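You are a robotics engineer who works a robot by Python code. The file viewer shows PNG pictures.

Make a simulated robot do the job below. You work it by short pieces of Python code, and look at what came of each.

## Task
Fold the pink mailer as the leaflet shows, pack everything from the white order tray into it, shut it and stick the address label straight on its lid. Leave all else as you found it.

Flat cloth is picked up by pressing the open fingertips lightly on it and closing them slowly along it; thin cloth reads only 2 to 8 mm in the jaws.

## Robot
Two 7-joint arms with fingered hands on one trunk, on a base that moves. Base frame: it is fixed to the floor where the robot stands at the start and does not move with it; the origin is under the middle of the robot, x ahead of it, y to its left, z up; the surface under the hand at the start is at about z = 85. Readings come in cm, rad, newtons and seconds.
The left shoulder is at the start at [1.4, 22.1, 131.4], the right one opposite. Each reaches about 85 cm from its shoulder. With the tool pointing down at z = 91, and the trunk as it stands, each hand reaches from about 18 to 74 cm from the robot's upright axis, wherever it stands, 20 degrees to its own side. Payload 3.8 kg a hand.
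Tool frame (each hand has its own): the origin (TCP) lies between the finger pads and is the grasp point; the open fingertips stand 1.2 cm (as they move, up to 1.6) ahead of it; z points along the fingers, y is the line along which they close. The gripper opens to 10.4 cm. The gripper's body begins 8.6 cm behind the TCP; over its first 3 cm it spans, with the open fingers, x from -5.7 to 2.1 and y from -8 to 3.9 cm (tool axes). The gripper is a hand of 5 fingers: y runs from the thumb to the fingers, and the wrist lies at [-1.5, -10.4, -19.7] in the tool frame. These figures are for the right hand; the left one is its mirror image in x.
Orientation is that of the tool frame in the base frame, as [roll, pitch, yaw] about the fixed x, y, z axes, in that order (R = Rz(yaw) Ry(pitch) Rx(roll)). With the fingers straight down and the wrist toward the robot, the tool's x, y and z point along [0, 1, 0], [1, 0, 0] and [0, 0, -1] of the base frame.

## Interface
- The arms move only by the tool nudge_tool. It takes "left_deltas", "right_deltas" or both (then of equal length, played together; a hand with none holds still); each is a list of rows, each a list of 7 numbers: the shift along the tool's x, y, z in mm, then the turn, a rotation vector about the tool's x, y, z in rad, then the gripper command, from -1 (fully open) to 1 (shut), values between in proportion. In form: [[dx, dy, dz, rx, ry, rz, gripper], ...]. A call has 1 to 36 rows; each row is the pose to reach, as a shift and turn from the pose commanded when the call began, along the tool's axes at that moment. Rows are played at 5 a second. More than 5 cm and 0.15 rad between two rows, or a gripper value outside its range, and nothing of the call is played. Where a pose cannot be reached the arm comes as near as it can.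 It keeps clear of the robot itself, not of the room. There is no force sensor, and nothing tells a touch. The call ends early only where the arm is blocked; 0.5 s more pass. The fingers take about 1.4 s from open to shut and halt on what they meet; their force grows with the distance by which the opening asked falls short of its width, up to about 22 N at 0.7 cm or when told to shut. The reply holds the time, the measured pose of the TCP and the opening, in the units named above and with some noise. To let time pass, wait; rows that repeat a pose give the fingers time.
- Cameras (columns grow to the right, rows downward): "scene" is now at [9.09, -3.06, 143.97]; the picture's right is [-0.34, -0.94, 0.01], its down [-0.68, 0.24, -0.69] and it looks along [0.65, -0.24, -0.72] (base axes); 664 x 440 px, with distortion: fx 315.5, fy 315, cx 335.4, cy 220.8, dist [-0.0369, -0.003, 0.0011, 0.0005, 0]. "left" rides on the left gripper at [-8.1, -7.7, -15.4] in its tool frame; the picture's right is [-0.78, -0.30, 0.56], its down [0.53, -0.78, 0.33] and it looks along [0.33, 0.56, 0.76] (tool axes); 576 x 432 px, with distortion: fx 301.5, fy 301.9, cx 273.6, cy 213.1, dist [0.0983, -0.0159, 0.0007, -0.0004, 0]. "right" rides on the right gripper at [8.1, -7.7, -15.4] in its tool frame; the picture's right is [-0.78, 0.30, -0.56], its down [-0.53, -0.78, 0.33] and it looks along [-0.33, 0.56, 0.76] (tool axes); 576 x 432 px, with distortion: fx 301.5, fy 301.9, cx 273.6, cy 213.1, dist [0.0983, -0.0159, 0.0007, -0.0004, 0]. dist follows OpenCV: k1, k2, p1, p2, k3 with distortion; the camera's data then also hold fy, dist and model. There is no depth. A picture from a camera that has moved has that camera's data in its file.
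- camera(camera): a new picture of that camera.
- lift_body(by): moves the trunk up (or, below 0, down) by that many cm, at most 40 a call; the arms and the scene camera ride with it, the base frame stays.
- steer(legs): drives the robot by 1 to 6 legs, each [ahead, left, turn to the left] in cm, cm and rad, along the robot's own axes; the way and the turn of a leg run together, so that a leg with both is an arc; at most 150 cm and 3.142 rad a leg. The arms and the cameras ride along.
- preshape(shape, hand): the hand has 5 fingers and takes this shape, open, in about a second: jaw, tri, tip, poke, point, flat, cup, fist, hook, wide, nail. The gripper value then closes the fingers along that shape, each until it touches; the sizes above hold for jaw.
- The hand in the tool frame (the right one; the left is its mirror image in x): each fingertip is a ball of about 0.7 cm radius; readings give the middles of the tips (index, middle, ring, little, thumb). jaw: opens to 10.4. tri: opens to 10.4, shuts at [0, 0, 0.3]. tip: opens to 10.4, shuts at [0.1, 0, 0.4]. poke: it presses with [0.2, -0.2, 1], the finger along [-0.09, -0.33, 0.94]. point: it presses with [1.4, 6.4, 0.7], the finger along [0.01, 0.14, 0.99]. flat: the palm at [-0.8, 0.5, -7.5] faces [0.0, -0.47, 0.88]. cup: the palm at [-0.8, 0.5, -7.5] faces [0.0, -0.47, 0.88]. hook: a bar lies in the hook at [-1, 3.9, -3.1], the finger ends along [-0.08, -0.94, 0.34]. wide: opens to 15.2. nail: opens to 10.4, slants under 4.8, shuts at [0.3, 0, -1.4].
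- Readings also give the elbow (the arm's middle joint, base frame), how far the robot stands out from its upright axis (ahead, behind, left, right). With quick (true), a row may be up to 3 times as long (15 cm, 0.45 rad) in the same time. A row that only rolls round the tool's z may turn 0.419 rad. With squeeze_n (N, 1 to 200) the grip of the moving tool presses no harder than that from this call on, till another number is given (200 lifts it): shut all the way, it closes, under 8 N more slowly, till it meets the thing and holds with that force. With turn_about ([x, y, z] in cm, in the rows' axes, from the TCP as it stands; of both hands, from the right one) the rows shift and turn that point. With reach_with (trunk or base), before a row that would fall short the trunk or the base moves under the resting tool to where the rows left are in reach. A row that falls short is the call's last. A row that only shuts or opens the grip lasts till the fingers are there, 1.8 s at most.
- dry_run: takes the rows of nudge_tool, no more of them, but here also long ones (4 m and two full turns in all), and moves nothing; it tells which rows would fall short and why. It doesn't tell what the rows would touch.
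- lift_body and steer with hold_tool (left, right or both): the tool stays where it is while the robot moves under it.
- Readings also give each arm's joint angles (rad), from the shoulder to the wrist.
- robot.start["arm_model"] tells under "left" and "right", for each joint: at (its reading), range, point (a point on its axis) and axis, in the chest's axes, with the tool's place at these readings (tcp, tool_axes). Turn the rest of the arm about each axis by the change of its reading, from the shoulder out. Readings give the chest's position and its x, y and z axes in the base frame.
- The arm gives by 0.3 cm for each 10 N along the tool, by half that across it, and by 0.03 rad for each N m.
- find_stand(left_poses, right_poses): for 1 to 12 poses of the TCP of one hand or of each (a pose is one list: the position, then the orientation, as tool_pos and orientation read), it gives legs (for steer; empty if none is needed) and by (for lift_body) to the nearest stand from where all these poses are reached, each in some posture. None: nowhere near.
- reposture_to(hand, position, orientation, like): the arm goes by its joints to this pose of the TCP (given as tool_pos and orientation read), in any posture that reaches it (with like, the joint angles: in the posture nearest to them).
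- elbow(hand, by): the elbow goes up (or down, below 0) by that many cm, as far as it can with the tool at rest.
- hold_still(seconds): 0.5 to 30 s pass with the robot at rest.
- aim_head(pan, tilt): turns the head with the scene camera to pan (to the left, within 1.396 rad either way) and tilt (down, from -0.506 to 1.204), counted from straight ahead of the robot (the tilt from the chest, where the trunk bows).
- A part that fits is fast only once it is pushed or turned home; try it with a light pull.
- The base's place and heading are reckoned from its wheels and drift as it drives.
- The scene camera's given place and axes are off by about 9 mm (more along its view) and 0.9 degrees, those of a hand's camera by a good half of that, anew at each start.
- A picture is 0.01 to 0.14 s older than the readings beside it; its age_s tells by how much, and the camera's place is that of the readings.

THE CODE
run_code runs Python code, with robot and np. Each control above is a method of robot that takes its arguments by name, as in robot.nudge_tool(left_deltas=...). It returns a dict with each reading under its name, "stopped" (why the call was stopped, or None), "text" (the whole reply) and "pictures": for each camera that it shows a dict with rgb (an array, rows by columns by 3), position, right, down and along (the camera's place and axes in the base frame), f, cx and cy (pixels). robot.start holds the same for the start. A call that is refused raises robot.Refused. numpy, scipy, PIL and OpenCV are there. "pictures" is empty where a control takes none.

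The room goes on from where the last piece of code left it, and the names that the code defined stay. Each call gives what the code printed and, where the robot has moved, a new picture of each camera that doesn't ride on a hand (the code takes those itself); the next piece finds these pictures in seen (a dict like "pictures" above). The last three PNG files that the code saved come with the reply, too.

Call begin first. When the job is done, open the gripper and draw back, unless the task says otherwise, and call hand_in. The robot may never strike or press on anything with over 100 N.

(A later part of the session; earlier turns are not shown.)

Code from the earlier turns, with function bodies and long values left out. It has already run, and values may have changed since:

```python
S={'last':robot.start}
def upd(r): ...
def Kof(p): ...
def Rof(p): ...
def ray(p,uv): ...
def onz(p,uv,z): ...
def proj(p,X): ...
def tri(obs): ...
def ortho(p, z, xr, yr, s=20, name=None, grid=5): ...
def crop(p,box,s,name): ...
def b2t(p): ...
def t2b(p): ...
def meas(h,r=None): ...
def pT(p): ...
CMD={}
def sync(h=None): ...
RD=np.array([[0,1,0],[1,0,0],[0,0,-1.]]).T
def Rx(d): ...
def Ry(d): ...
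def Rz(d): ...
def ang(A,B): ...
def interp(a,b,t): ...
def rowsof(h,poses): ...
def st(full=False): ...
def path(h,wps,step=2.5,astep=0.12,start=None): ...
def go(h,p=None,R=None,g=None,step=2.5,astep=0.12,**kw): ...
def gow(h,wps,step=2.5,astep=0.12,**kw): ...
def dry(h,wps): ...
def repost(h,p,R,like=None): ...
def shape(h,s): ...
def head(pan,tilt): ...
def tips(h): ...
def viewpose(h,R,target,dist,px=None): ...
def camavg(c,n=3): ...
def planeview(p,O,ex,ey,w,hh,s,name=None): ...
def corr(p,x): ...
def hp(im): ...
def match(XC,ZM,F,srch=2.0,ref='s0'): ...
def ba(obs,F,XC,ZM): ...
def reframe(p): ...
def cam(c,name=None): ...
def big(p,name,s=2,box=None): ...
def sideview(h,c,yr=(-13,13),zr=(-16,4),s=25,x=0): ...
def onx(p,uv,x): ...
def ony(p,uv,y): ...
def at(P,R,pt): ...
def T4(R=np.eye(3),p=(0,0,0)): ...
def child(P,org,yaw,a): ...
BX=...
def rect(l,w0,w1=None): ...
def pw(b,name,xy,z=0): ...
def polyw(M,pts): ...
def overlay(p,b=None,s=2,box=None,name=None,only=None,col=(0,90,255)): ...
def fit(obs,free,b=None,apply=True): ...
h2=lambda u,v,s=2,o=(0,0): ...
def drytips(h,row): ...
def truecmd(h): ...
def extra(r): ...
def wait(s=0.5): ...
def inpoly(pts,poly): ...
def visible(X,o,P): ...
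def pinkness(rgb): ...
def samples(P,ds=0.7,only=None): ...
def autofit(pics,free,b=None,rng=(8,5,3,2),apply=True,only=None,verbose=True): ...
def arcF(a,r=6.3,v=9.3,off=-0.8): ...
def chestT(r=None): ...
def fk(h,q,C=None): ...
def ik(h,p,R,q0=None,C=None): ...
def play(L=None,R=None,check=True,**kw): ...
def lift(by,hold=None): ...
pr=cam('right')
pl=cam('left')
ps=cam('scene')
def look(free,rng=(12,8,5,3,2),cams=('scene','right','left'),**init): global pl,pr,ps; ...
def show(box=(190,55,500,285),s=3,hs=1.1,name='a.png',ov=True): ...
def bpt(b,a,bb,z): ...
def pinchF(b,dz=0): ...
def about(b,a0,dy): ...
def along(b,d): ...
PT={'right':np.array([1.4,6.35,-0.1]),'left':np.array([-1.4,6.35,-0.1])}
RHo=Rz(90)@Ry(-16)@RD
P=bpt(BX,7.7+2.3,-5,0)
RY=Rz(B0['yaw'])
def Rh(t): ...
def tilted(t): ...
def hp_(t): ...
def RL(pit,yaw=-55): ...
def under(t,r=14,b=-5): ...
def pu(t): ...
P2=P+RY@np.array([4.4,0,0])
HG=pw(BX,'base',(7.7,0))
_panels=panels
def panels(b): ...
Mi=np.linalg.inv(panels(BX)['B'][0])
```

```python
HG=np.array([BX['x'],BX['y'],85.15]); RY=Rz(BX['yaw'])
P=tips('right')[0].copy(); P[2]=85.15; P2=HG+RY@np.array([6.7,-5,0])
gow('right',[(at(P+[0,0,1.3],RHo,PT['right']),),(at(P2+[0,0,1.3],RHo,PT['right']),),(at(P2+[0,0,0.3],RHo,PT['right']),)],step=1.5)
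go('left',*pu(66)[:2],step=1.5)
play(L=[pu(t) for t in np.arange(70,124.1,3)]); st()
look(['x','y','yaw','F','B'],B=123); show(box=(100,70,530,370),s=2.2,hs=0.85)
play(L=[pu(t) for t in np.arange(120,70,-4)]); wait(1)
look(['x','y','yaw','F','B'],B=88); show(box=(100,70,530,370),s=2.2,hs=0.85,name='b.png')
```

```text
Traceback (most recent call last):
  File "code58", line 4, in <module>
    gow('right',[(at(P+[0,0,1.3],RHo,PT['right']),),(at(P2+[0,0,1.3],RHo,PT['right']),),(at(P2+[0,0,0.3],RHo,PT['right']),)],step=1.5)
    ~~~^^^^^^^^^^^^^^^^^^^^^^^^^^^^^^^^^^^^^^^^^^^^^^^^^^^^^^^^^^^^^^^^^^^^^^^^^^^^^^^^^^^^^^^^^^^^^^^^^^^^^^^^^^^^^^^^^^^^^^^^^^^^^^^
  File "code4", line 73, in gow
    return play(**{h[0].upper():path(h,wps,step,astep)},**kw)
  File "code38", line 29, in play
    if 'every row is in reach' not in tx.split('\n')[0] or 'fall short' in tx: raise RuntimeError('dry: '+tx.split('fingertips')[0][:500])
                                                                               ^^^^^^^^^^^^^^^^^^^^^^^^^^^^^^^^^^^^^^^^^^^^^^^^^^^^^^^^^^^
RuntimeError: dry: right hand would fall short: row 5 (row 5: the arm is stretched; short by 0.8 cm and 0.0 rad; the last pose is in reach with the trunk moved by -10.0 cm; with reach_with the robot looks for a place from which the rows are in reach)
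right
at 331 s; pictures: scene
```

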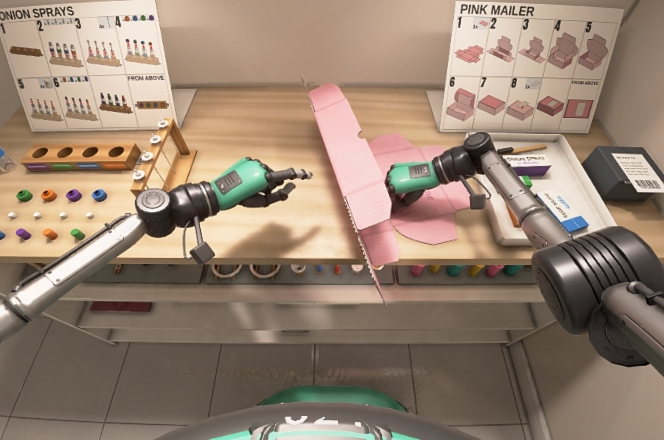

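```python
P2=HG+RY@np.array([6.7,-7.5,0])
gow('right',[(at(P+[0,0,1.3],RHo,PT['right']),),(at(P2+[0,0,1.3],RHo,PT['right']),),(at(P2+[0,0,0.3],RHo,PT['right']),)],step=1.5)
def under(t,r=14,b=-7): return HG+Rh(t)@RY@np.array([-r,b,-0.8])
go('left',*pu(66)[:2],step=1.5)
play(L=[pu(t) for t in np.arange(70,124.1,3)]); st()
look(['x','y','yaw','F','B'],B=123); show(box=(100,70,530,370),s=2.2,hs=0.85)
play(L=[pu(t) for t in np.arange(120,70,-4)]); wait(1)
look(['x','y','yaw','F','B'],B=88); show(box=(100,70,530,370),s=2.2,hs=0.85,name='b.png')
```

```text
left [58.85 27.7  93.88] err [-0.    0.09  0.11] angerr 0.004 w 0.01 point elb [ 38.94  68.33 125.85]
right [61.7  16.   84.08] err [-0.15 -0.04  0.48] angerr 0.014 w 0.0 point elb [ 32.38   3.37 111.18]
{'x': 66.32, 'y': 30.26, 'yaw': -75.1, 'F': 82.0, 'B': 125.4} n 757 med 0.47
{'x': 66.2, 'y': 30.28, 'yaw': -75.8, 'F': 85.0, 'B': 83.7} n 828 med 0.66
at 342 s; pictures: scene, a.png, b.png
```

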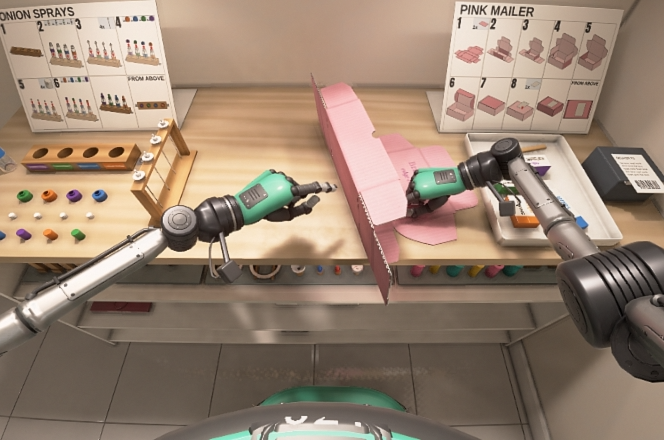

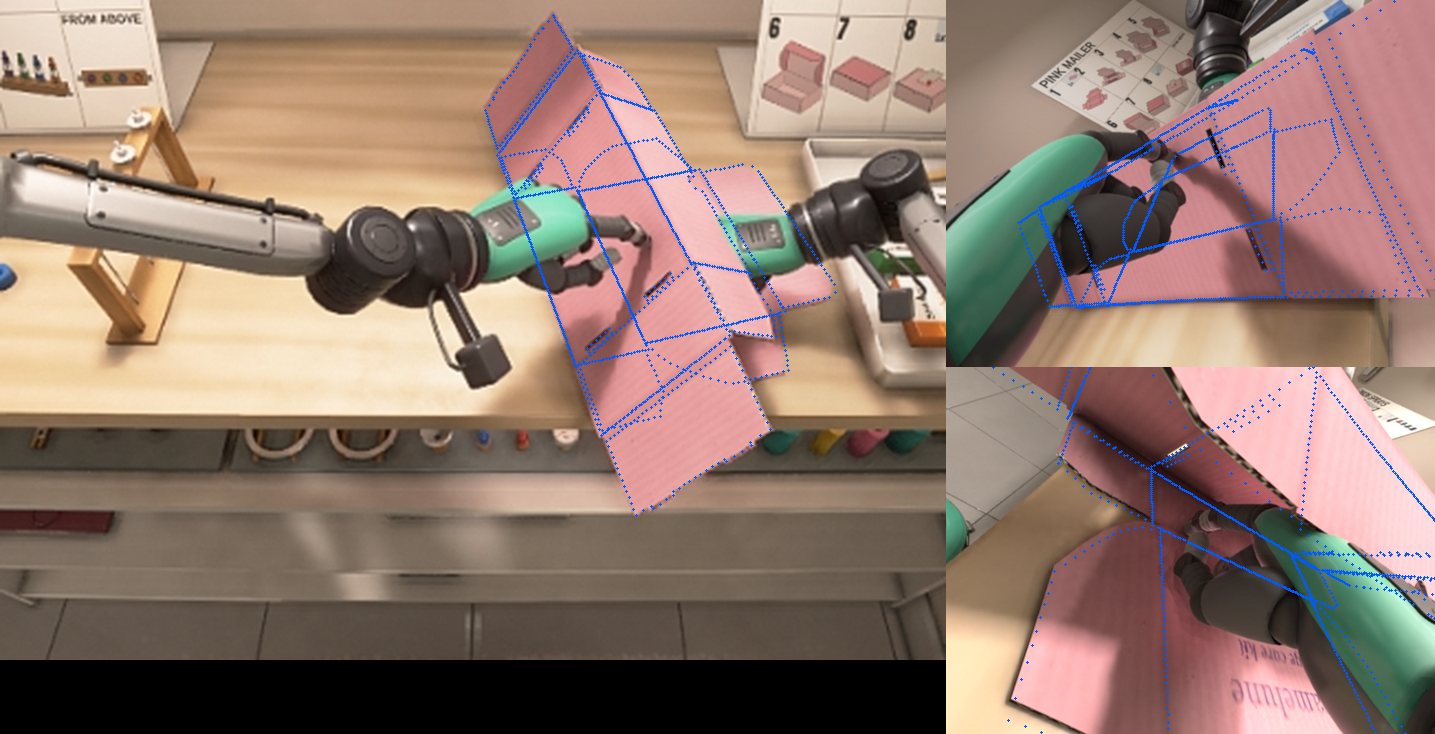

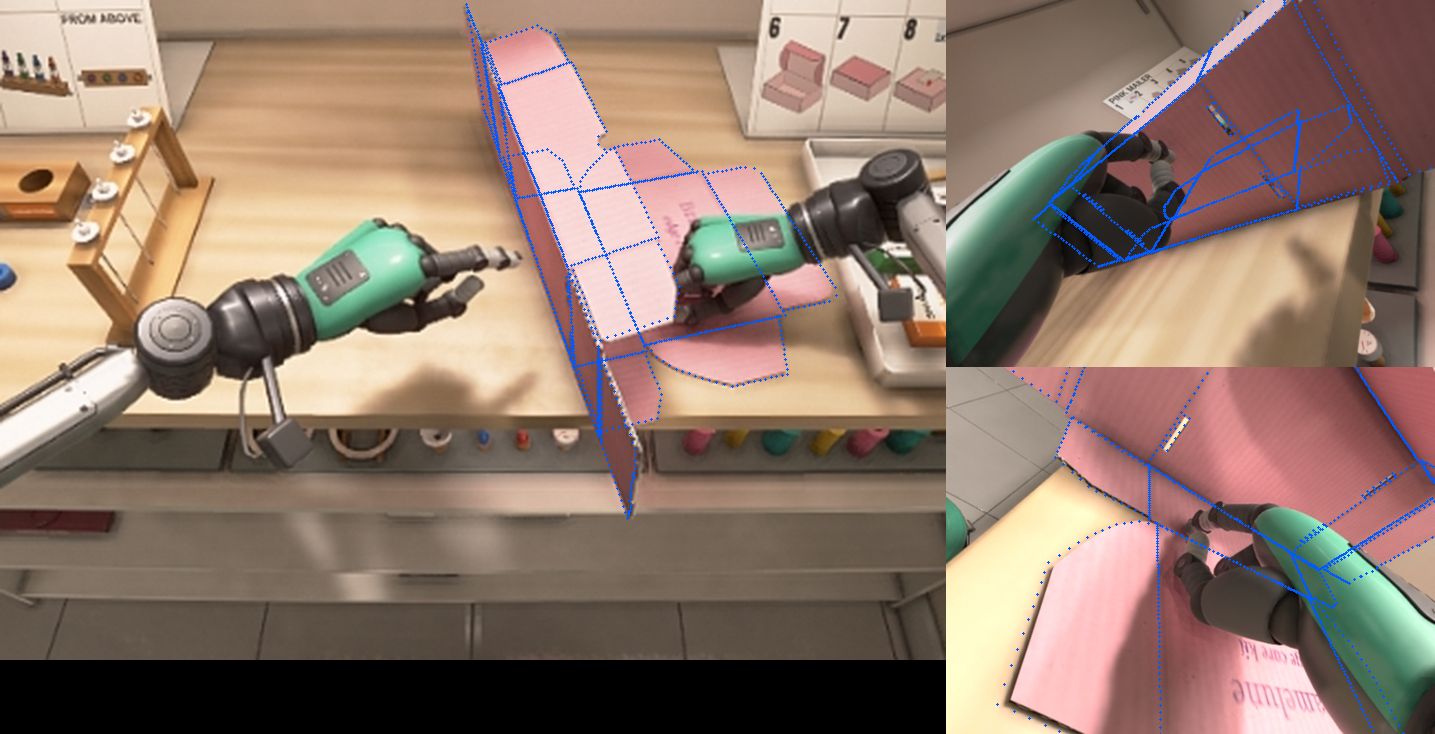

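```python
HG=np.array([BX['x'],BX['y'],85.15]); RY=Rz(BX['yaw'])
play(L=[pu(t) for t in list(np.arange(76,125,4))+[126,128,129.5,129.5,129.5]]); st()
look(['x','y','yaw','F','B'],B=130,F=78)
play(L=[pu(t) for t in np.arange(126,70,-4)]); wait(1)
look(['x','y','yaw','F','B'],B=88,F=85)
p,R=CMD['right']; gow('right',[(p+[0,-1,2],),(p+[-2,-8,6],),(p+[-12,-12,16],Rz(60)@RD)])
go('left',(54,50,106),RL(5,-65)); shape('left','jaw'); wait(1); go('left',g=0.0)
look(['x','y','yaw','F','B']); show(box=(200,50,530,350),s=2.2,hs=0.85,name='b.png')
```

```text
left [59.21 26.63 93.16] err [0.   0.19 0.01] angerr 0.010 w 0.01 point elb [ 28.22  66.16 107.86]
right [61.67 16.   84.08] err [-0.18 -0.04  0.48] angerr 0.019 w 0.0 point elb [ 32.5    3.76 111.26]
{'x': 66.38, 'y': 30.36, 'yaw': -75.0, 'F': 58.8, 'B': 133.2} n 720 med 0.56
{'x': 66.15, 'y': 30.4, 'yaw': -75.6, 'F': 77.1, 'B': 93.4} n 1056 med 0.52
{'x': 66.04, 'y': 30.37, 'yaw': -75.2, 'F': 78.9, 'B': 93.0} n 1514 med 0.48
at 360 s; pictures: scene, b.png
```

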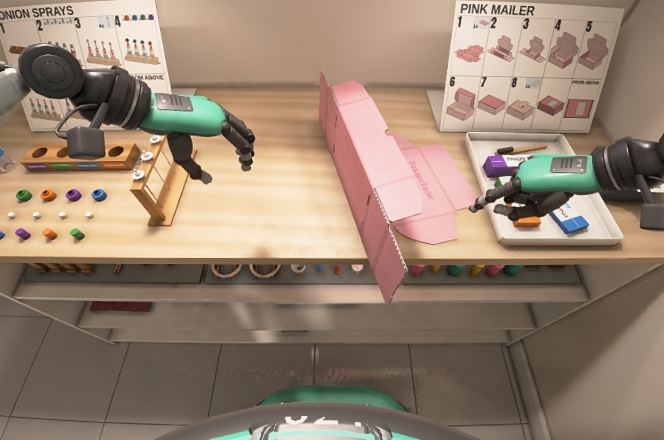

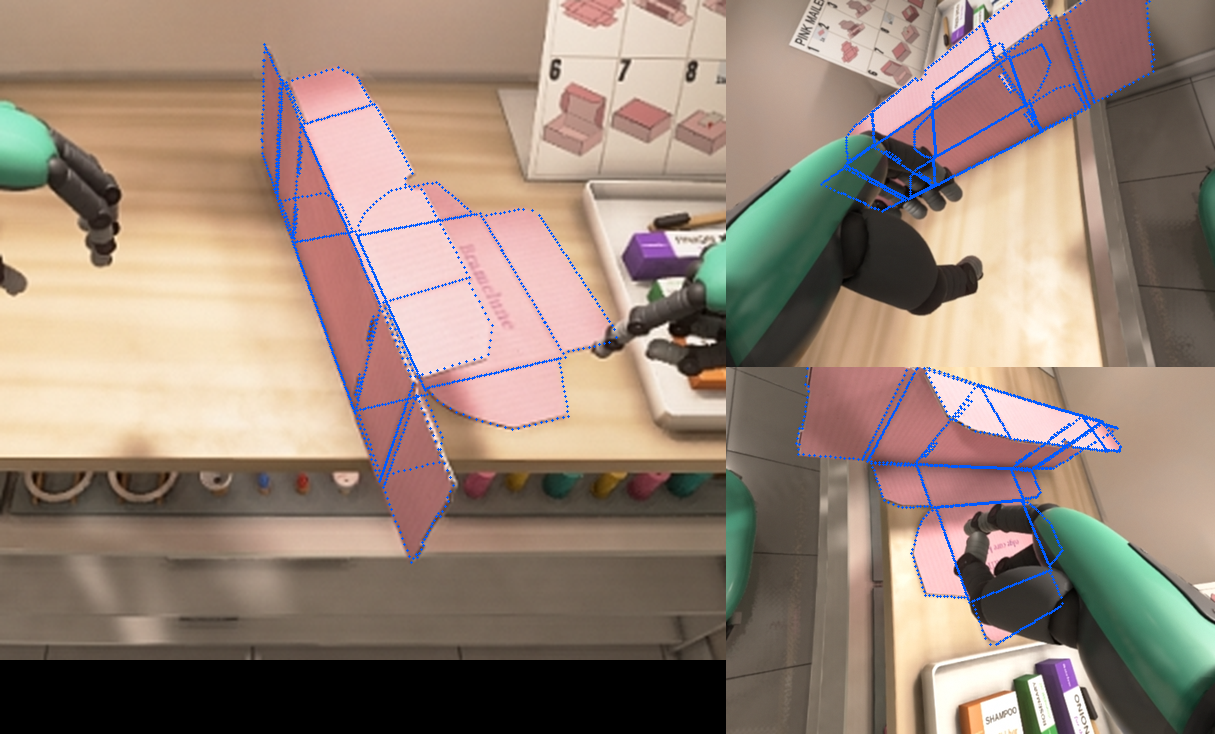

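```python
HG=np.array([BX['x'],BX['y'],85.15]); RY=Rz(BX['yaw']); print(S['last']['left_fingertips'])
def Epos(t,b=-7,F=79,r=7.3): return HG+Rh(t)@RY@np.array([-15.4-r*np.cos(np.radians(F)),b,r*np.sin(np.radians(F))])
def cage(t,tilt,dy=0,dz=0):
    R=Rh(tilt)@RY@RD; return at(Epos(t),R,(0,2.6-dy,-1.1+dz)),R
p,R=cage(93,22,dy=1.0)
gow('left',[(p+[0,3,7],R),(p+[0,0,3],R),(p,R)],step=2); st()
play(L=[(*cage(t,22),0.) for t in np.arange(93,57,-3)])
look(['x','y','yaw','F','B','lid'],B=62); show(box=(150,20,530,320),s=2.2,hs=0.85,name='b.png')
```

```text
[[-0.62, 3.29, 0.37], [1.06, 3.35, 0.38], [2.72, 3.24, 0.02], [4.26, 3.59, -1.15], [0.0, -3.06, 0.34]]
left [ 60.73  22.53 100.94] err [-0.12 -0.11 -0.18] angerr 0.005 w 5.1 jaw elb [ 41.21  50.55 124.93]
right [49.85  3.97 99.64] err [-0.01 -0.06  0.04] angerr 0.001 w 0.0 point elb [ 14.23 -12.68 114.11]
{'x': 65.58, 'y': 29.32, 'yaw': -75.2, 'F': 79.5, 'B': 57.2, 'lid': -12.5} n 615 med 0.73
at 367 s; pictures: scene, b.png
```

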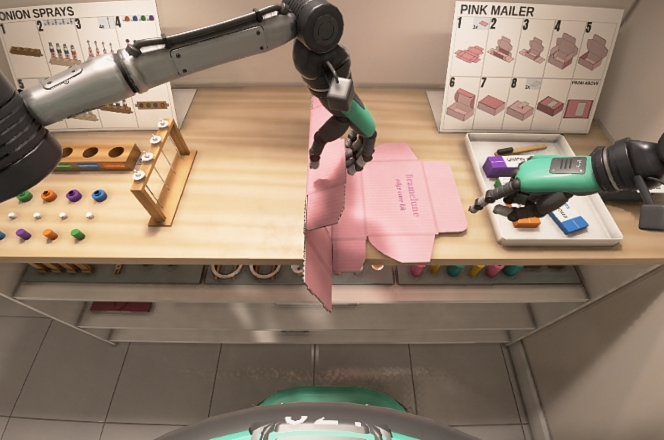

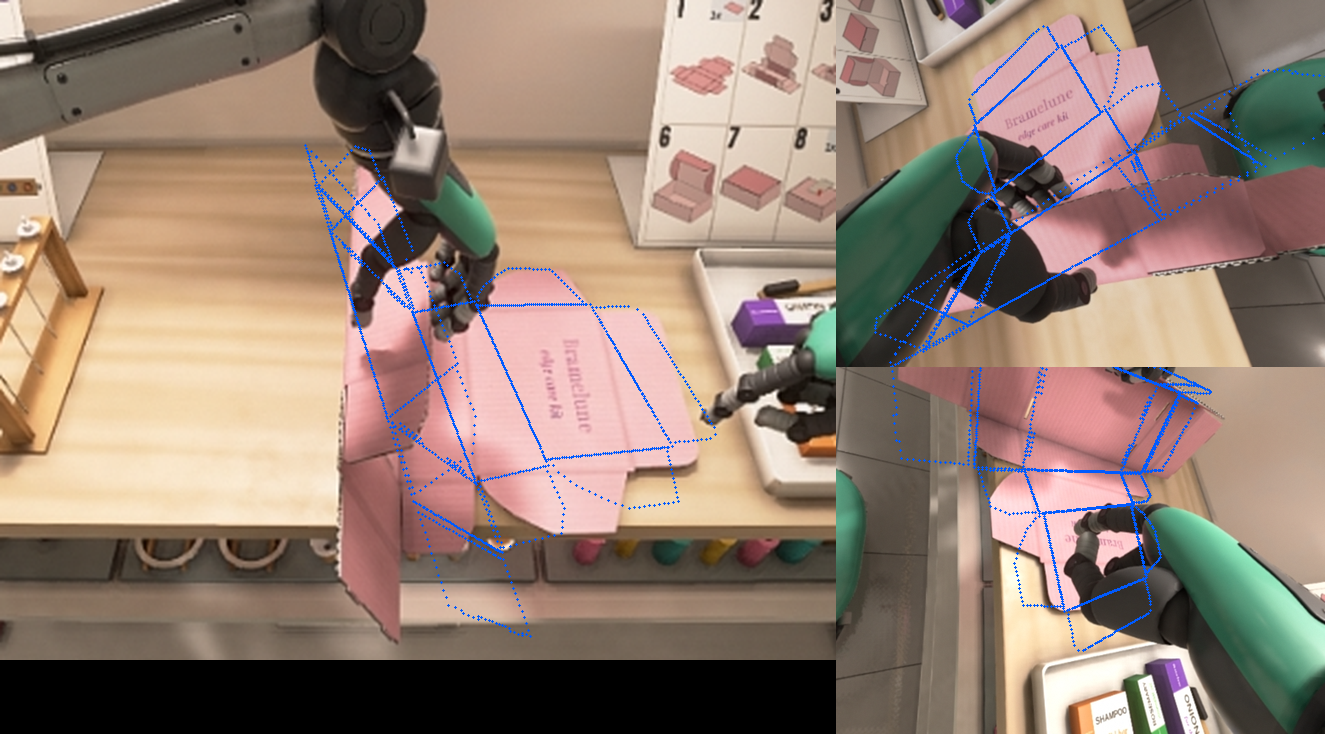

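```python
def panels(b):
    if b.get('hm'):
        c=dict(b); pit=b['B']-b.get('tip',0); q=np.array([b['x'],b['y'],85.15])+Rz(b['yaw'])@Ry(pit)@np.array([-7.7,0,0])
        c.update(x=q[0],y=q[1],z=q[2],pitch=pit,roll=0); return _panels(c)
    return _panels(b)
H=lambda u,v:h2(u,v,2.2,(150,20))
BX.update(x=65,y=35,yaw=-90,B=80,tip=3,lid=0,F=79)
fit([(ps,H(617,530),'wR',(6.4,12.2)),(ps,H(555,532),'wR',(6.4,6.4)),(ps,H(399,641),'iR',(7.1,7.15)),(ps,H(345,462),'eFR',(7.1,-.3)),(ps,H(630,468),'lid',(15.15,-10.5)),(ps,H(408,555),'eBR',(7.1,.3)),
 (pl,h2(1148-836,47,.85),'wR',(6.4,12.2)),(pl,h2(1160-836,100,.85),'wR',(6.4,6.4)),(pr,h2(992-836,540-367,.85),'wR',(6.4,12.2)),(pr,h2(1225-836,418-367,.85),'eFL',(7.1,5.8))],['x','y','yaw','B','tip','F'])
autofit([ps,pr,pl],['x','y','yaw','F','B','tip']); show(box=(150,20,530,320),s=2.2,hs=0.85,name='b.png')
Mi=np.linalg.inv(panels(BX)['F'][0]); print((np.c_[tips('left'),np.ones(5)]@Mi.T)[:,:3])
```

```text
{'x': 65.77, 'y': 34.09, 'yaw': -88.52, 'B': 75.64, 'tip': 0.51, 'F': 80.56} res [ 1.5  2.1  1.   0.6  0.8  3.3  2.2 13.3  0.7  0.1]
{'x': 65.73, 'y': 33.81, 'yaw': -89.5, 'F': 83.5, 'B': 75.8, 'tip': 2.0} n 1356 med 0.48
[[ 7.64  7.37  1.61]
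 [ 7.28  5.73  1.5 ]
 [ 7.07  4.11  1.01]
 [ 7.76  2.43  0.26]
 [ 2.97  8.32 -3.1 ]]
at 367 s; pictures: b.png
```

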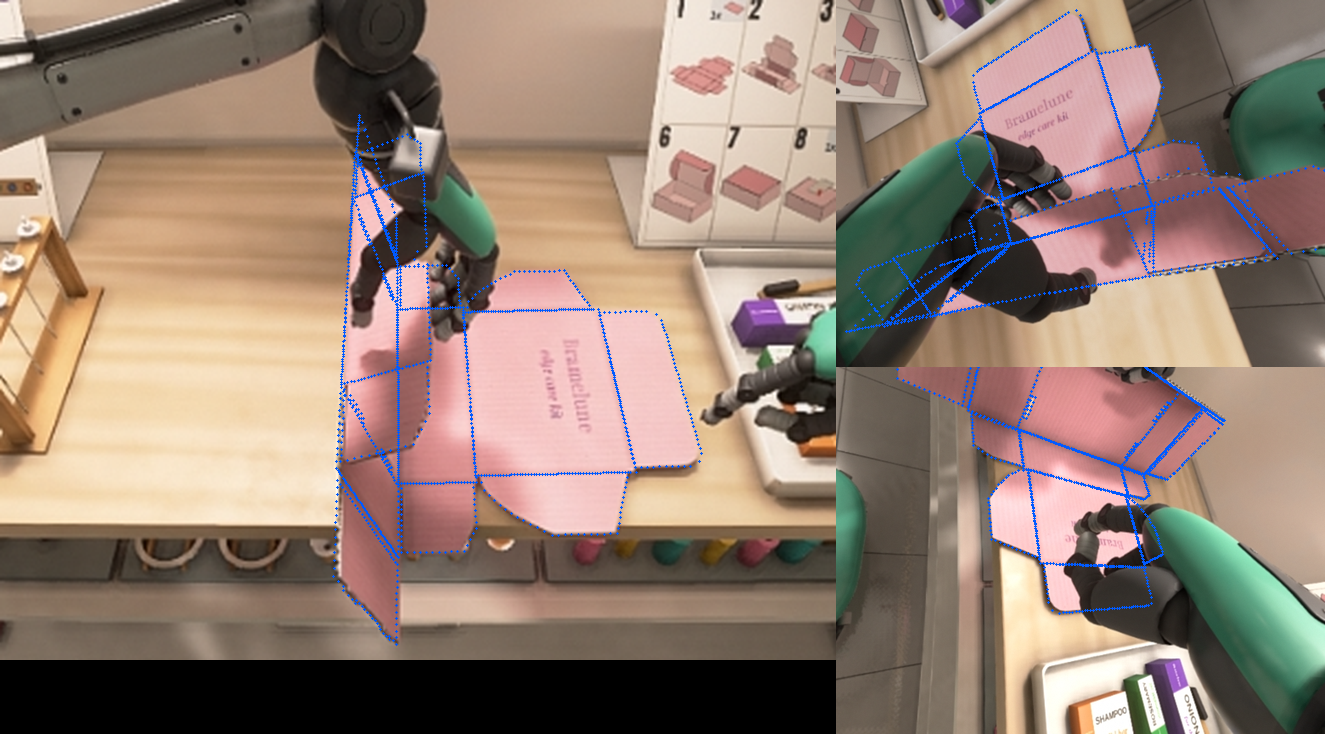

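```python
HG=np.array([BX['x'],BX['y'],85.15]); RY=Rz(BX['yaw']); t0_=BX['B']-BX['tip']
p0=pw(BX,'F',(5.6,6.8)); R0=Rh(40)@RY@RD
go('left',p0,R0,0.55,step=0.5,astep=0.05); go('left',g=1); wait(); st()
Mi=np.linalg.inv(panels(BX)['F'][0]); print((np.c_[tips('left'),np.ones(5)]@Mi.T)[:,:3])
def hp_(t): return (HG+Rh(t-t0_)@(p0-HG),Rh(np.interp(t,[0,35,t0_],[0,27,40]))@RY@RD,1.)
play(L=[hp_(t) for t in np.arange(t0_-3,34,-3)])
look(['x','y','yaw','F','B','tip'],B=78,tip=78-35,F=85); show(box=(150,20,530,320),s=2.2,hs=0.85,name='b.png')
```

```text
left [ 59.08  32.83 102.15] err [ 0.14 -0.04  0.05] angerr 0.006 w 0.05 jaw elb [ 41.52  54.86 126.22]
right [49.83  3.98 99.64] err [-0.03 -0.05  0.04] angerr 0.001 w 0.0 point elb [ 14.23 -12.68 114.11]
[[ 5.48  7.86  0.4 ]
 [ 5.73  5.56  0.46]
 [ 5.77  3.93  0.43]
 [ 7.55  2.47  0.97]
 [ 5.06  6.92 -0.72]]
{'x': 66.11, 'y': 34.89, 'yaw': -84.9, 'F': 81.3, 'B': 79.4, 'tip': 39.9} n 1534 med 0.59
at 375 s; pictures: scene, b.png
```

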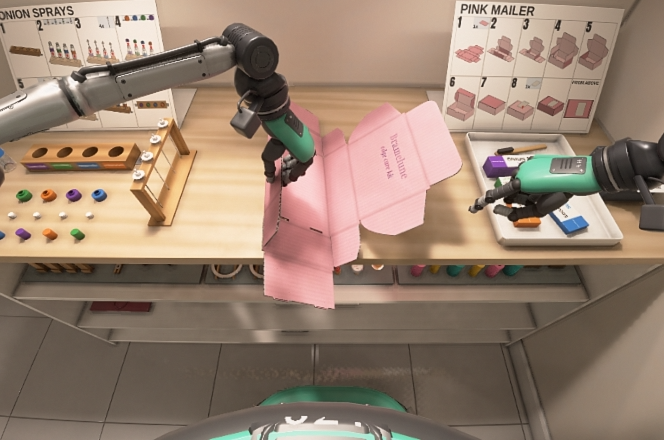

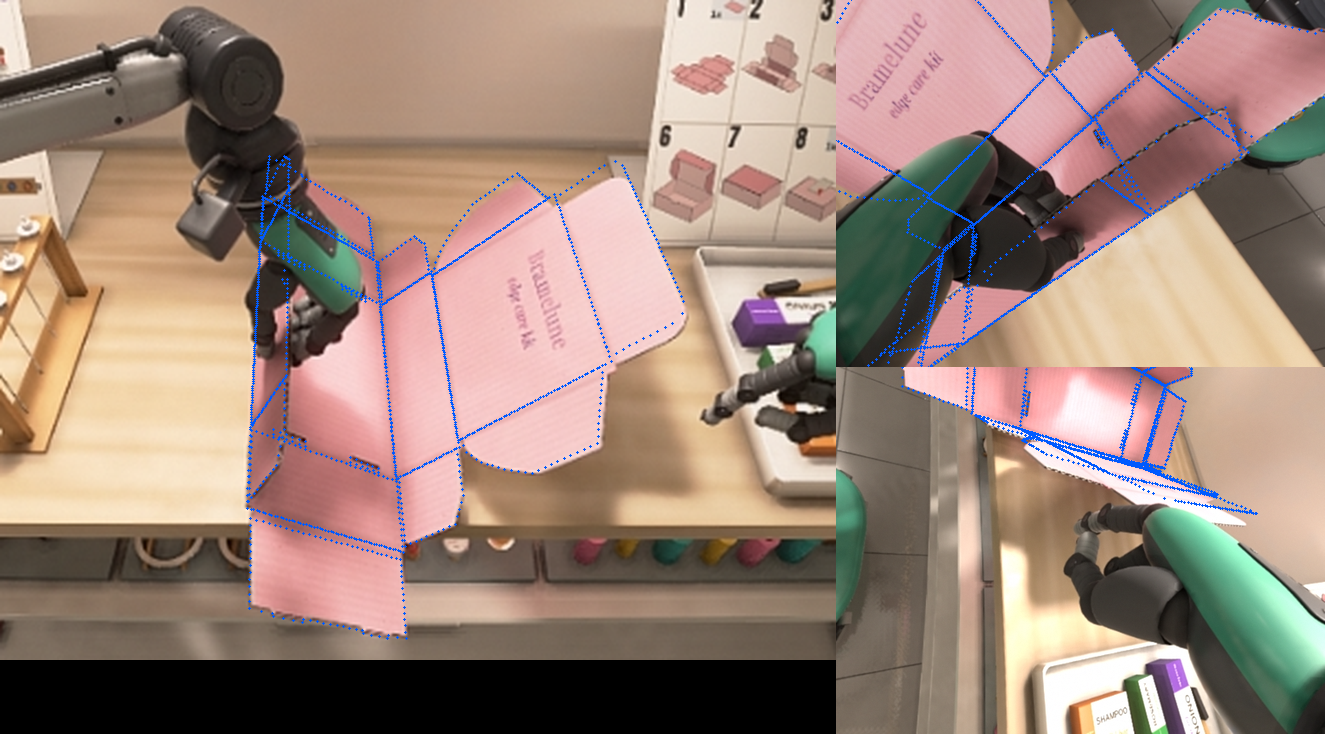

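```python
play(L=[hp_(t) for t in list(np.arange(33,0,-3))+[0.5,0]]); st()
b=dict(BX); c=np.array([BX['x'],BX['y'],0])+Rz(BX['yaw'])@np.array([-7.7,0,0])
BX.update(hm=0,tip=0,x=c[0],y=c[1],z=85.15,pitch=0,roll=0,B=88,F=85)
look(['x','y','yaw','F','B','lid','pitch','z']); show(box=(150,0,530,320),s=2.2,hs=0.85,name='b.png')
```

```text
left [58.84 49.7  90.74] err [ 0.07 -0.08  0.03] angerr 0.006 w 0.0 jaw elb [ 31.81  75.13 118.89]
right [49.85  4.01 99.64] err [-0.   -0.02  0.04] angerr 0.001 w 0.0 point elb [ 14.31 -12.54 113.84]
{'x': 65.95, 'y': 42.85, 'yaw': -85.9, 'F': 86.8, 'B': 77.5, 'lid': 19.5, 'pitch': 3.4, 'z': 85.58} n 1221 med 0.39
at 378 s; pictures: scene, b.png
```

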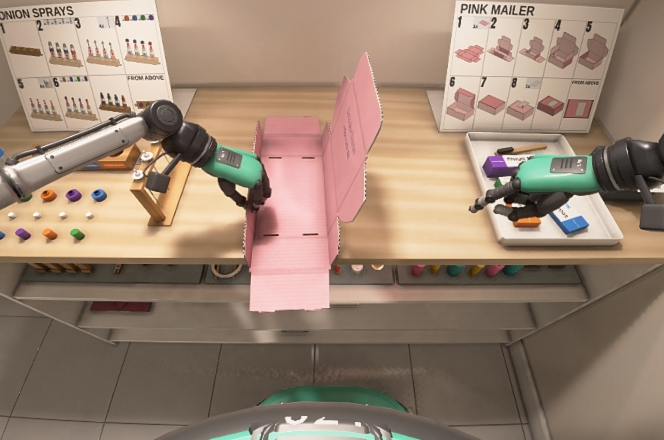

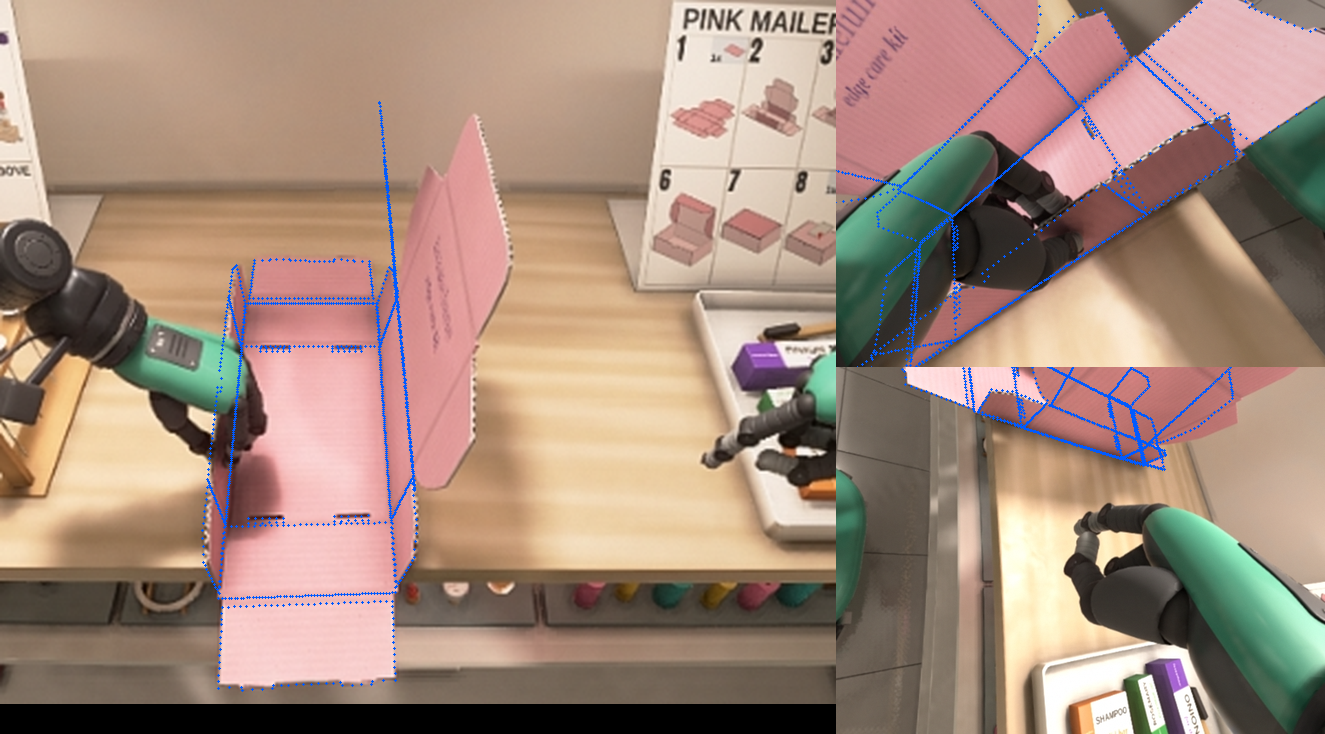

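```python
go('left',CMD['left'][0]+[0,0,-0.7])
look(['x','y','yaw','F','B','lid','pitch','z'],lid=0,B=77,pitch=0.5,z=85.2)
p0,R0=CMD['left']; c0=np.array([BX['x'],BX['y'],0]); y0=BX['yaw']
L=[]
for s_ in np.linspace(0,1,34)[1:]:
    dy=-y0*np.interp(s_,[0,0.15,1],[0,0,1]); c=np.array([np.interp(s_,[0,0.5,1],[c0[0],62,55.2]),np.interp(s_,[0,0.3,1],[c0[1],34,32.5]),0])
    L.append((c+Rz(dy)@(p0-c0)+[0,0,0.15],Rz(dy)@R0,1.))
play(L=L); st()
look(['x','y','yaw','F','B','lid'],x=55.2,y=32.5,yaw=-2,pitch=0,z=85.15,rng=(16,10,6,3,2)); show(box=(150,20,530,340),s=2.2,hs=0.85,name='b.png')
```

```text
{'x': 65.94, 'y': 42.76, 'yaw': -85.7, 'F': 88.3, 'B': 78.5, 'lid': -0.7, 'pitch': 2.0, 'z': 85.43} n 1446 med 0.40
left [47.65 25.84 90.14] err [-0.01 -0.04 -0.02] angerr 0.004 w 0.0 jaw elb [ 31.51  60.73 108.15]
right [49.84  3.98 99.63] err [-0.01 -0.05  0.03] angerr 0.001 w 0.0 point elb [ 14.4  -12.09 113.65]
{'x': 55.32, 'y': 32.24, 'yaw': -2.7, 'F': 90.8, 'B': 81.8, 'lid': -3.9} n 1230 med 0.41
at 385 s; pictures: scene, b.png
```

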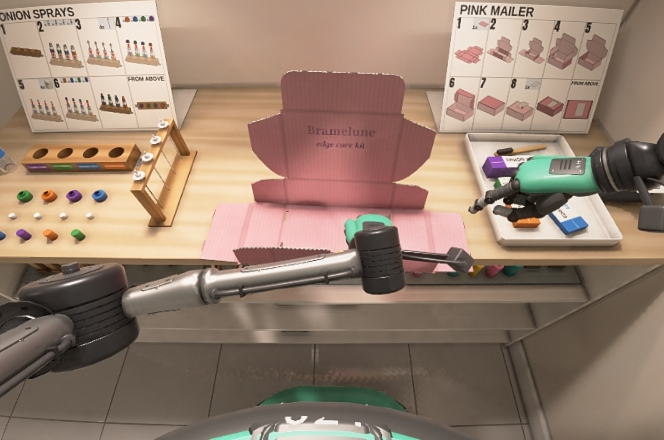

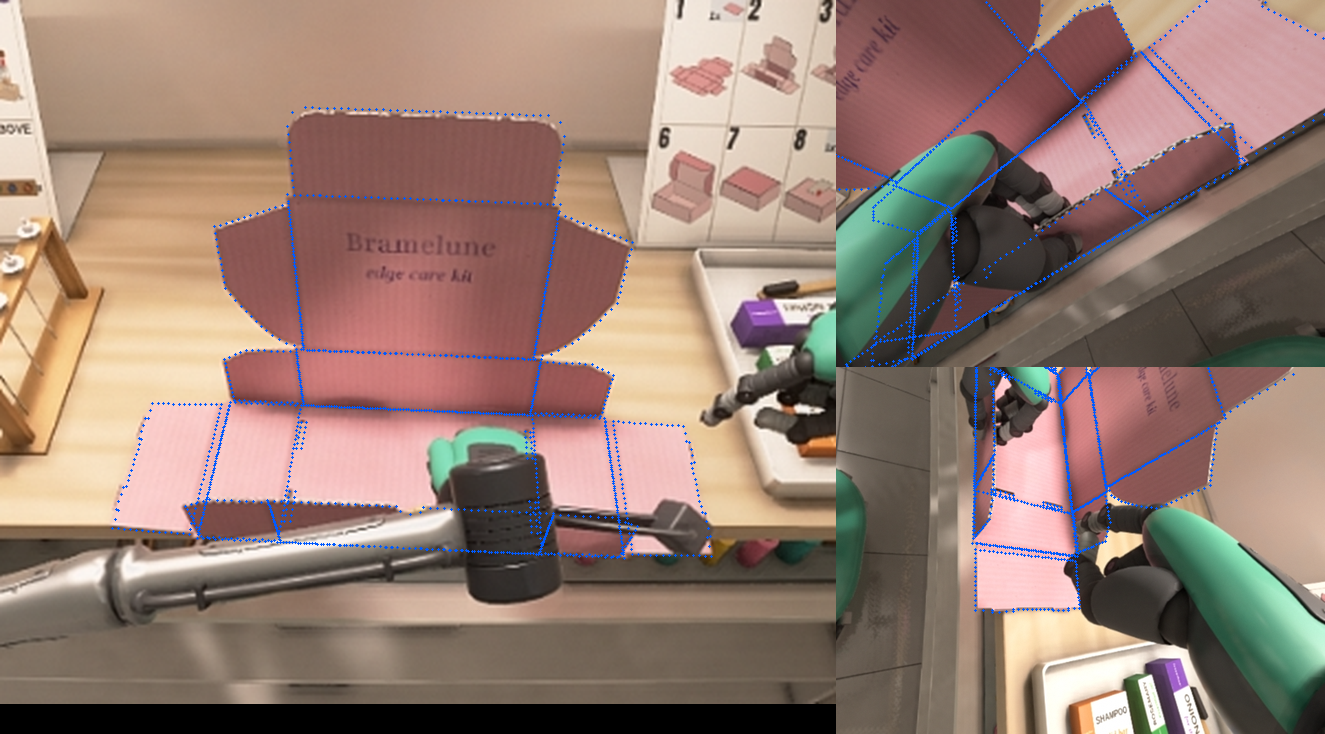

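```python
def chain(pts,n=3):
    out=[]
    for a,b in zip(pts[:-1],pts[1:]):
        for t in np.arange(n)/n: out.append(np.array(a)*(1-t)+np.array(b)*t)
    return out+[np.array(pts[-1],float)]
def spheres(h,sh,g=-1):
    G={}
    curled=lambda x:chain([(x,3,-8,.9),(x,3.1,-2.9,.75),(x,.2,-3,.7),(x,-.7,-5.3,.7)])
    o=np.interp(g,[-1,1],[5.9,0.6])
    if sh=='point':
        G['tip']=[(1.4,6.35,0,.7)]; G['index']=chain([(1.35,6.15,-1.4,.7),(1.2,5.4,-4,.75),(.8,2.9,-8,.95)])
        G['thumb']=chain([(1.75,3.2,-2.7,.7),(2.2,1,-3.3,.8),(1.5,-1.2,-5.6,1.1),(.8,-2,-8,1.7)])
    elif sh=='poke':
        G['tip']=[(.2,.3,.45,.7)]; G['index']=chain([(.3,.9,-.8,.7),(.4,2,-3,.75),(.7,2.8,-8,.95)])
        G['thumb']=chain([(1.1,.2,-4,.8),(1,-1.8,-2.5,.8),(.7,-4.2,-5,1.1),(.5,-3.6,-8,1.7)])
    else:
        G['thumbtip']=[(0,-o,.25,.7)]; G['thumb']=chain([(0,-o*.8-1.0,-1.7,.8),(0,-3.6-o*.15,-4.8,1.1),(.3,-3.5,-8,1.7)])
        G['tip']=[(.5,o,.35,.7)]; G['index']=chain([(.5,o*.85+.4,-1,.7),(.6,o*.55+1.3,-3.6,.75),(.8,2.9,-8,.95)])
    if sh in('jaw',):
        G['fingers']=sum([chain([(x,o,z,.7),(x,o*.85+1,z-1.3,.7),(x,o*.55+2.6,-3.4,.75),(x,3,-8,.9)]) for x,z in((-1.1,.4),(-2.8,0),(-4.3,-1.4))],[])
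    else: G['fingers']=curled(-1)+curled(-2.7)+curled(-4.4)
    G['palm']=sum([chain([(x,2,-8.6,1.4),(x,-5,-12,1.9)],4) for x in(.5,-1.7,-4)],[])
    G['wrist']=[(-1.5,-7,-14,3.6),(-1.5,-10.4,-19.7,4.5)]
    G['cam']=chain([(1,-8,-15,.7),(6,-7.8,-15.3,.7)])+[(8.1,-7.7,-15.4,2.3)]
    m=np.array([1 if h=='right' else -1,1,1,1])
    return {k:np.array(v,float)*m for k,v in G.items()}
def dpoly(A,poly):
    poly=np.array(poly,float); q=A[:,:2]; d=np.full(len(q),1e9)
    for i in range(len(poly)):
        a,b=poly[i-1],poly[i]; t=np.clip((q-a)@(b-a)/max(1e-9,(b-a)@(b-a)),0,1); d=np.minimum(d,np.linalg.norm(q-a-t[:,None]*(b-a),axis=1))
    d[inpoly(q,poly)]=0
    return np.hypot(d,A[:,2])
ENV={'table':((49.9,-42,80),(109,200,85)),'tray':((52,-28.5,85),(86.5,-1.3,90)),'rack':((57.3,68,85),(81.5,75,98.5)),'leaflet':((88,-31,85),(108,5.5,110)),'wall':((-50,-60,0),(120,-42,200)),'disp':((63,-40,85),(78,-28.5,93))}
def clear(h,sh,p,R,b=None,g=-1,lim=0.4,skip=()):
    out={}; P=panels(b or BX)
    for k,Sp in spheres(h,sh,g).items():
        Wp=p+Sp[:,:3]@R.T
        for n,(M,poly) in P.items():
            if n.startswith('slot'): continue
            d=(dpoly((Wp-M[:3,3])@M[:3,:3],poly)-Sp[:,3]-0.08).min()
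            if d<lim and (k,n) not in skip: out[k+'/'+n]=round(float(d),1)
        for n,(lo,hi) in ENV.items():
            d=(np.linalg.norm(np.maximum(0,np.maximum(np.array(lo)-Wp,Wp-np.array(hi))),axis=1)-Sp[:,3]).min()
            if d<lim and (k,n) not in skip: out[k+'/'+n]=round(float(d),1)
    return out
def hh(pl_,pr_,sl,sr,gl=-1,gr=-1):
    A=np.vstack(list(spheres('left',sl,gl).values()));B_=np.vstack(list(spheres('right',sr,gr).values()))
    a=pl_[0]+A[:,:3]@pl_[1].T;b=pr_[0]+B_[:,:3]@pr_[1].T
    return (np.linalg.norm(a[:,None]-b[None],axis=2)-A[:,3:4]-B_[None,:,3]).min()
SG={'right':1,'left':-1}
def RP(h,yaw,pit,b=None): return Rz((b or BX)['yaw']+SG[h]*yaw)@Ry(-pit)@RD
def earpose(h,ear,t,b=None):
    b=dict(b or BX); b[ear]=t; s=1 if ear in('eFR','eBL') else -1
    if ear[1]=='B':
        hh_=np.interp(t,[0,40,85],[2.8,2.8,5.6]); r=np.interp(t,[0,40,85],[5.8,5.8,4.8]); yaw=np.interp(t,[0,45,85,130],[85,75,35,20]); pit=np.interp(t,[0,40,85],[15,12,-10])
    else:
        hh_=np.interp(t,[0,35,75],[2.8,2.8,5.6]); r=np.interp(t,[0,35,75],[5.8,5.8,4.8]); yaw=np.interp(t,[0,45,130],[30,50,70]); pit=np.interp(t,[0,35,75],[15,12,-10])
    R=RP(h,yaw,pit,b); return at(pw(b,ear,(r,-s*hh_),-0.8),R,PT[h]),R,b
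b1={**BX,'x':59,'B':86,'lid':0,'F':90}
for ear in ['eBR','eFR']:
    for t in [-10,20,45,65,85,110,132]:
        p,R,b=earpose('right',ear,t,b1); print(ear,t,p,clear('right','point',p,R,b,skip=[('tip',ear)]),round(ik('right',p,R)[1],2))
    b1[ear]=95
```

```text
eBR -10 [68.43  8.49 86.08] {'index/eBR': -0.4} 1.95
eBR 20 [64.91  8.41 86.45] {'index/eBR': 0.1} 0.0
eBR 45 [62.13  9.59 87.34] {'index/eBR': 0.2} 0.0
eBR 65 [59.13 11.77 89.73] {'index/eBR': 0.1} 0.0
eBR 85 [57.23 14.85 92.07] {'index/eBR': 0.0} 0.0
eBR 110 [56.65 17.66 92.07] {'index/eBR': 0.1} 0.0
eBR 132 [57.   19.98 92.03] {'index/eBR': 0.1} 0.0
eFR -10 [43.92 11.6  86.21] {'index/eFR': 0.4} 0.0
eFR 20 [47.57 10.58 86.39] {} 0.0
eFR 45 [50.66 10.9  87.83] {'index/eFR': 0.4} 0.0
eFR 65 [52.06 12.21 90.45] {'index/eFR': 0.1} 0.0
eFR 85 [53.14 13.68 91.75] {'index/eFR': 0.0} 0.0
eFR 110 [53.94 15.57 91.75] {'index/eFR': 0.0} 0.0
eFR 132 [53.85 17.22 91.75] {'index/eFR': 0.1} 0.0
at 385 s; pictures: none, as the robot has not moved
```

```python
p0,R0=CMD['left']; c0=np.array([BX['x'],BX['y'],0])
go('left',np.array([58.2,32.3,0])+Rz(3)@(p0-c0),Rz(3)@R0,step=0.7)
go('left',g=0); wait(); go('left',CMD['left'][0]+[0,1,8]); go('left',(50,45,103),Rz(-40)@RD); shape('left','point'); wait(1)
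look(['x','y','yaw','F','B','lid'],x=58.2,y=32.3,yaw=0)
def hold(h,a,bb,yaw=50,pit=0,press=0.55,dry_=False):
    R=RP(h,yaw,pit); P_=bpt(BX,a,bb,0.75); p=at(P_,R,PT[h]); c=clear(h,'point',p,R,skip=[('tip','base'),('tip','table')])
    if c: print('hold clearance',c)
    if not dry_: gow(h,[(p+[0,0,10],R),(p+[0,0,1],R)]); go(h,p-[0,0,press],step=0.6)
    return p,R
hl=hold('left',1,1.5)
for t in [20,85,132]: print(hh(hl,earpose('right','eBR',t)[:2],'point','point'))
p,R,_=earpose('right','eBR',-8)
gow('right',[(p+[-3,-4,10],R),(p+[0,-4,3],R),(p+[0,-3,0],R),(p,R)],step=2)
play(R=[(*earpose('right','eBR',t)[:2],-1.) for t in range(-4,61,4)])
look(['x','y','yaw','B','lid','eBR'],eBR=55); show(box=(190,40,530,320),s=2.4,hs=0.8)
```

```text
{'x': 57.99, 'y': 32.63, 'yaw': 2.2, 'F': 86.9, 'B': 84.6, 'lid': -3.5} n 1593 med 0.50
18.280805975761783
13.74853142576123
10.263647344035023
Traceback (most recent call last):
  File "code67", line 14, in <module>
    gow('right',[(p+[-3,-4,10],R),(p+[0,-4,3],R),(p+[0,-3,0],R),(p,R)],step=2)
    ~~~^^^^^^^^^^^^^^^^^^^^^^^^^^^^^^^^^^^^^^^^^^^^^^^^^^^^^^^^^^^^^^^^^^^^^^^
  File "code4", line 73, in gow
    return play(**{h[0].upper():path(h,wps,step,astep)},**kw)
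  File "code38", line 29, in play
    if 'every row is in reach' not in tx.split('\n')[0] or 'fall short' in tx: raise RuntimeError('dry: '+tx.split('fingertips')[0][:500])
                                                                               ^^^^^^^^^^^^^^^^^^^^^^^^^^^^^^^^^^^^^^^^^^^^^^^^^^^^^^^^^^^
RuntimeError: dry: right hand would fall short: row 10, 11, 12, 13, 14, 15, 16, 17 (row 10: the arm is stretched; short by 0.9 cm and 0.0 rad; the last pose is in reach with the trunk moved by -20.0 cm; with reach_with the robot looks for a place from which the rows are in reach)
right
at 398 s; pictures: scene
```

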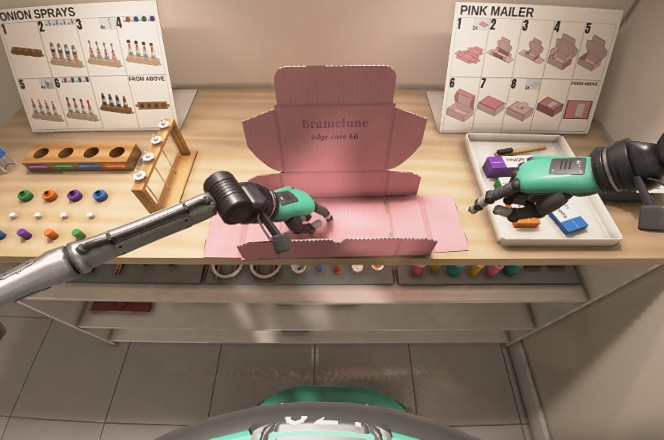

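```python
go('left',hl[0]+[-4,4,11])
def drive(legs,hold=None):
    kw={'hold_tool':hold} if hold else {}
    r=upd(robot.steer(legs=legs,**kw)); print(extra(r),r['stopped']); wait()
    for h in CMD: CMD[h]=truecmd(h)
drive([[5,-1,0]]); head(0,1.0); st(True)
look(['x','y','yaw','F','B','lid'],rng=(16,10,6,3,2)); show(box=(170,30,530,320),s=2.4,hs=0.8)
```

```text
[] None
left [56.74 42.69 96.6 ] err [ 0.08  0.08 -0.06] angerr 0.001 w 0.0 point elb [ 31.12  77.71 117.72]
   q [0.752, 0.988, -1.08, 2.098, 0.949, -0.944, 0.222] z [-0.  0. -1.] y [ 0.67 -0.74 -0.  ]
right [54.74  2.83 99.69] err [0.04 0.05 0.12] angerr 0.001 w 0.0 point elb [ 18.78 -13.59 113.64]
   q [-0.017, 0.972, 0.049, 1.953, 1.456, -1.314, -0.777] z [ 0.  0. -1.] y [0.5  0.86 0.  ]
chest [ 13.1   32.9  130.33] [0.9275, -0.3734, -0.0194] base [15.72 32.83  0.  ] -0.01419999999999999 [-37.4, 8.3] [47.0, 33.7, 52.4, 53.8] t 403.2
{'x': 58.04, 'y': 32.56, 'yaw': 2.1, 'F': 86.0, 'B': 84.5, 'lid': -4.8} n 1318 med 0.47
at 403 s; pictures: scene, a.png
```

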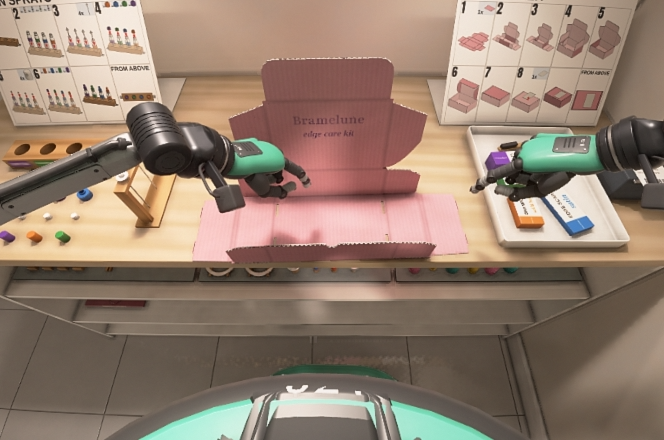

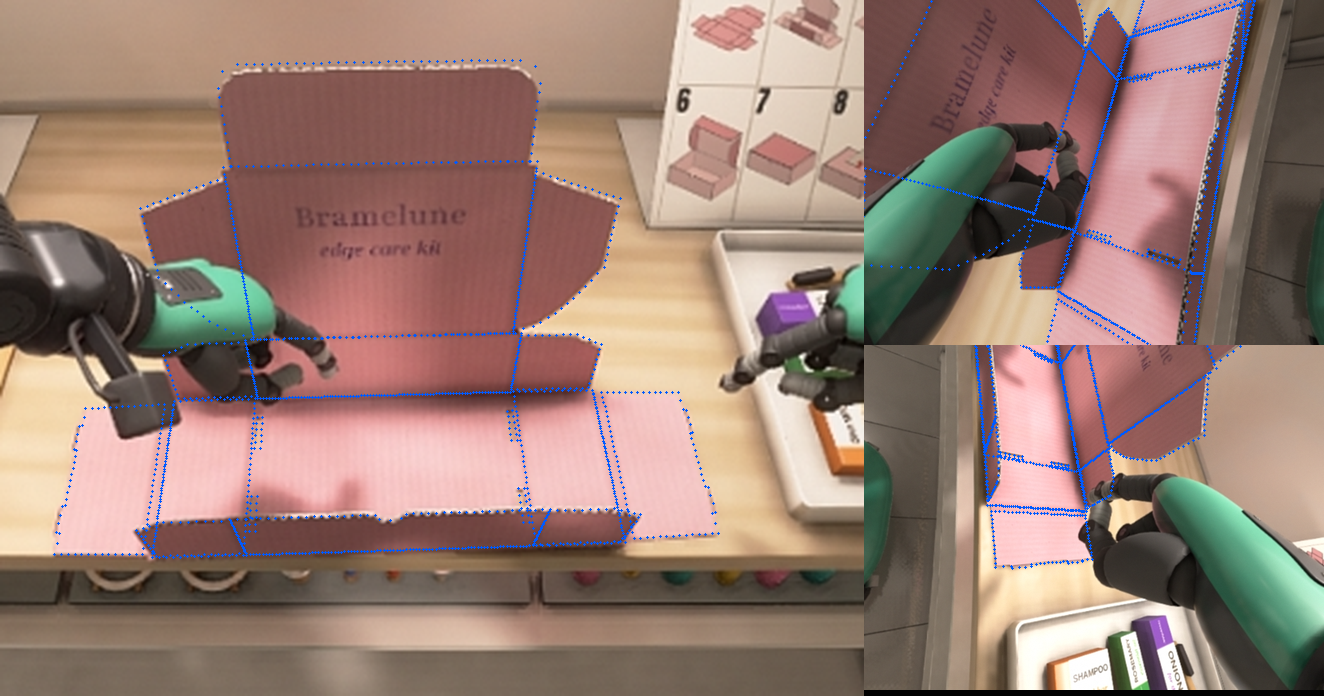

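```python
BX.update(B=83,lid=-2.5)
hl=hold('left',1,1.5)
p,R,_=earpose('right','eBR',-9)
gow('right',[(p+[-3,-4,11],R),(p+[0,-4,4],R),(p+[0,-3,0.5],R),(p,R)],step=2)
play(R=[(*earpose('right','eBR',t)[:2],-1.) for t in range(-4,61,4)])
look(['x','y','yaw','B','lid','eBR'],eBR=55); show(box=(190,30,530,310),s=2.4,hs=0.8)
```

```text
Traceback (most recent call last):
  File "code69", line 5, in <module>
    gow('right',[(p+[-3,-4,11],R),(p+[0,-4,4],R),(p+[0,-3,0.5],R),(p,R)],step=2)
    ~~~^^^^^^^^^^^^^^^^^^^^^^^^^^^^^^^^^^^^^^^^^^^^^^^^^^^^^^^^^^^^^^^^^^^^^^^^^
  File "code4", line 73, in gow
    return play(**{h[0].upper():path(h,wps,step,astep)},**kw)
  File "code38", line 29, in play
    if 'every row is in reach' not in tx.split('\n')[0] or 'fall short' in tx: raise RuntimeError('dry: '+tx.split('fingertips')[0][:500])
                                                                               ^^^^^^^^^^^^^^^^^^^^^^^^^^^^^^^^^^^^^^^^^^^^^^^^^^^^^^^^^^^
RuntimeError: dry: right hand would fall short: row 13, 14 (row 13: the arm is stretched; short by 1.8 cm and 0.0 rad; another posture of the arm reaches the last pose; with reach_with the robot looks for a place from which the rows are in reach)
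right
at 406 s; pictures: scene
```

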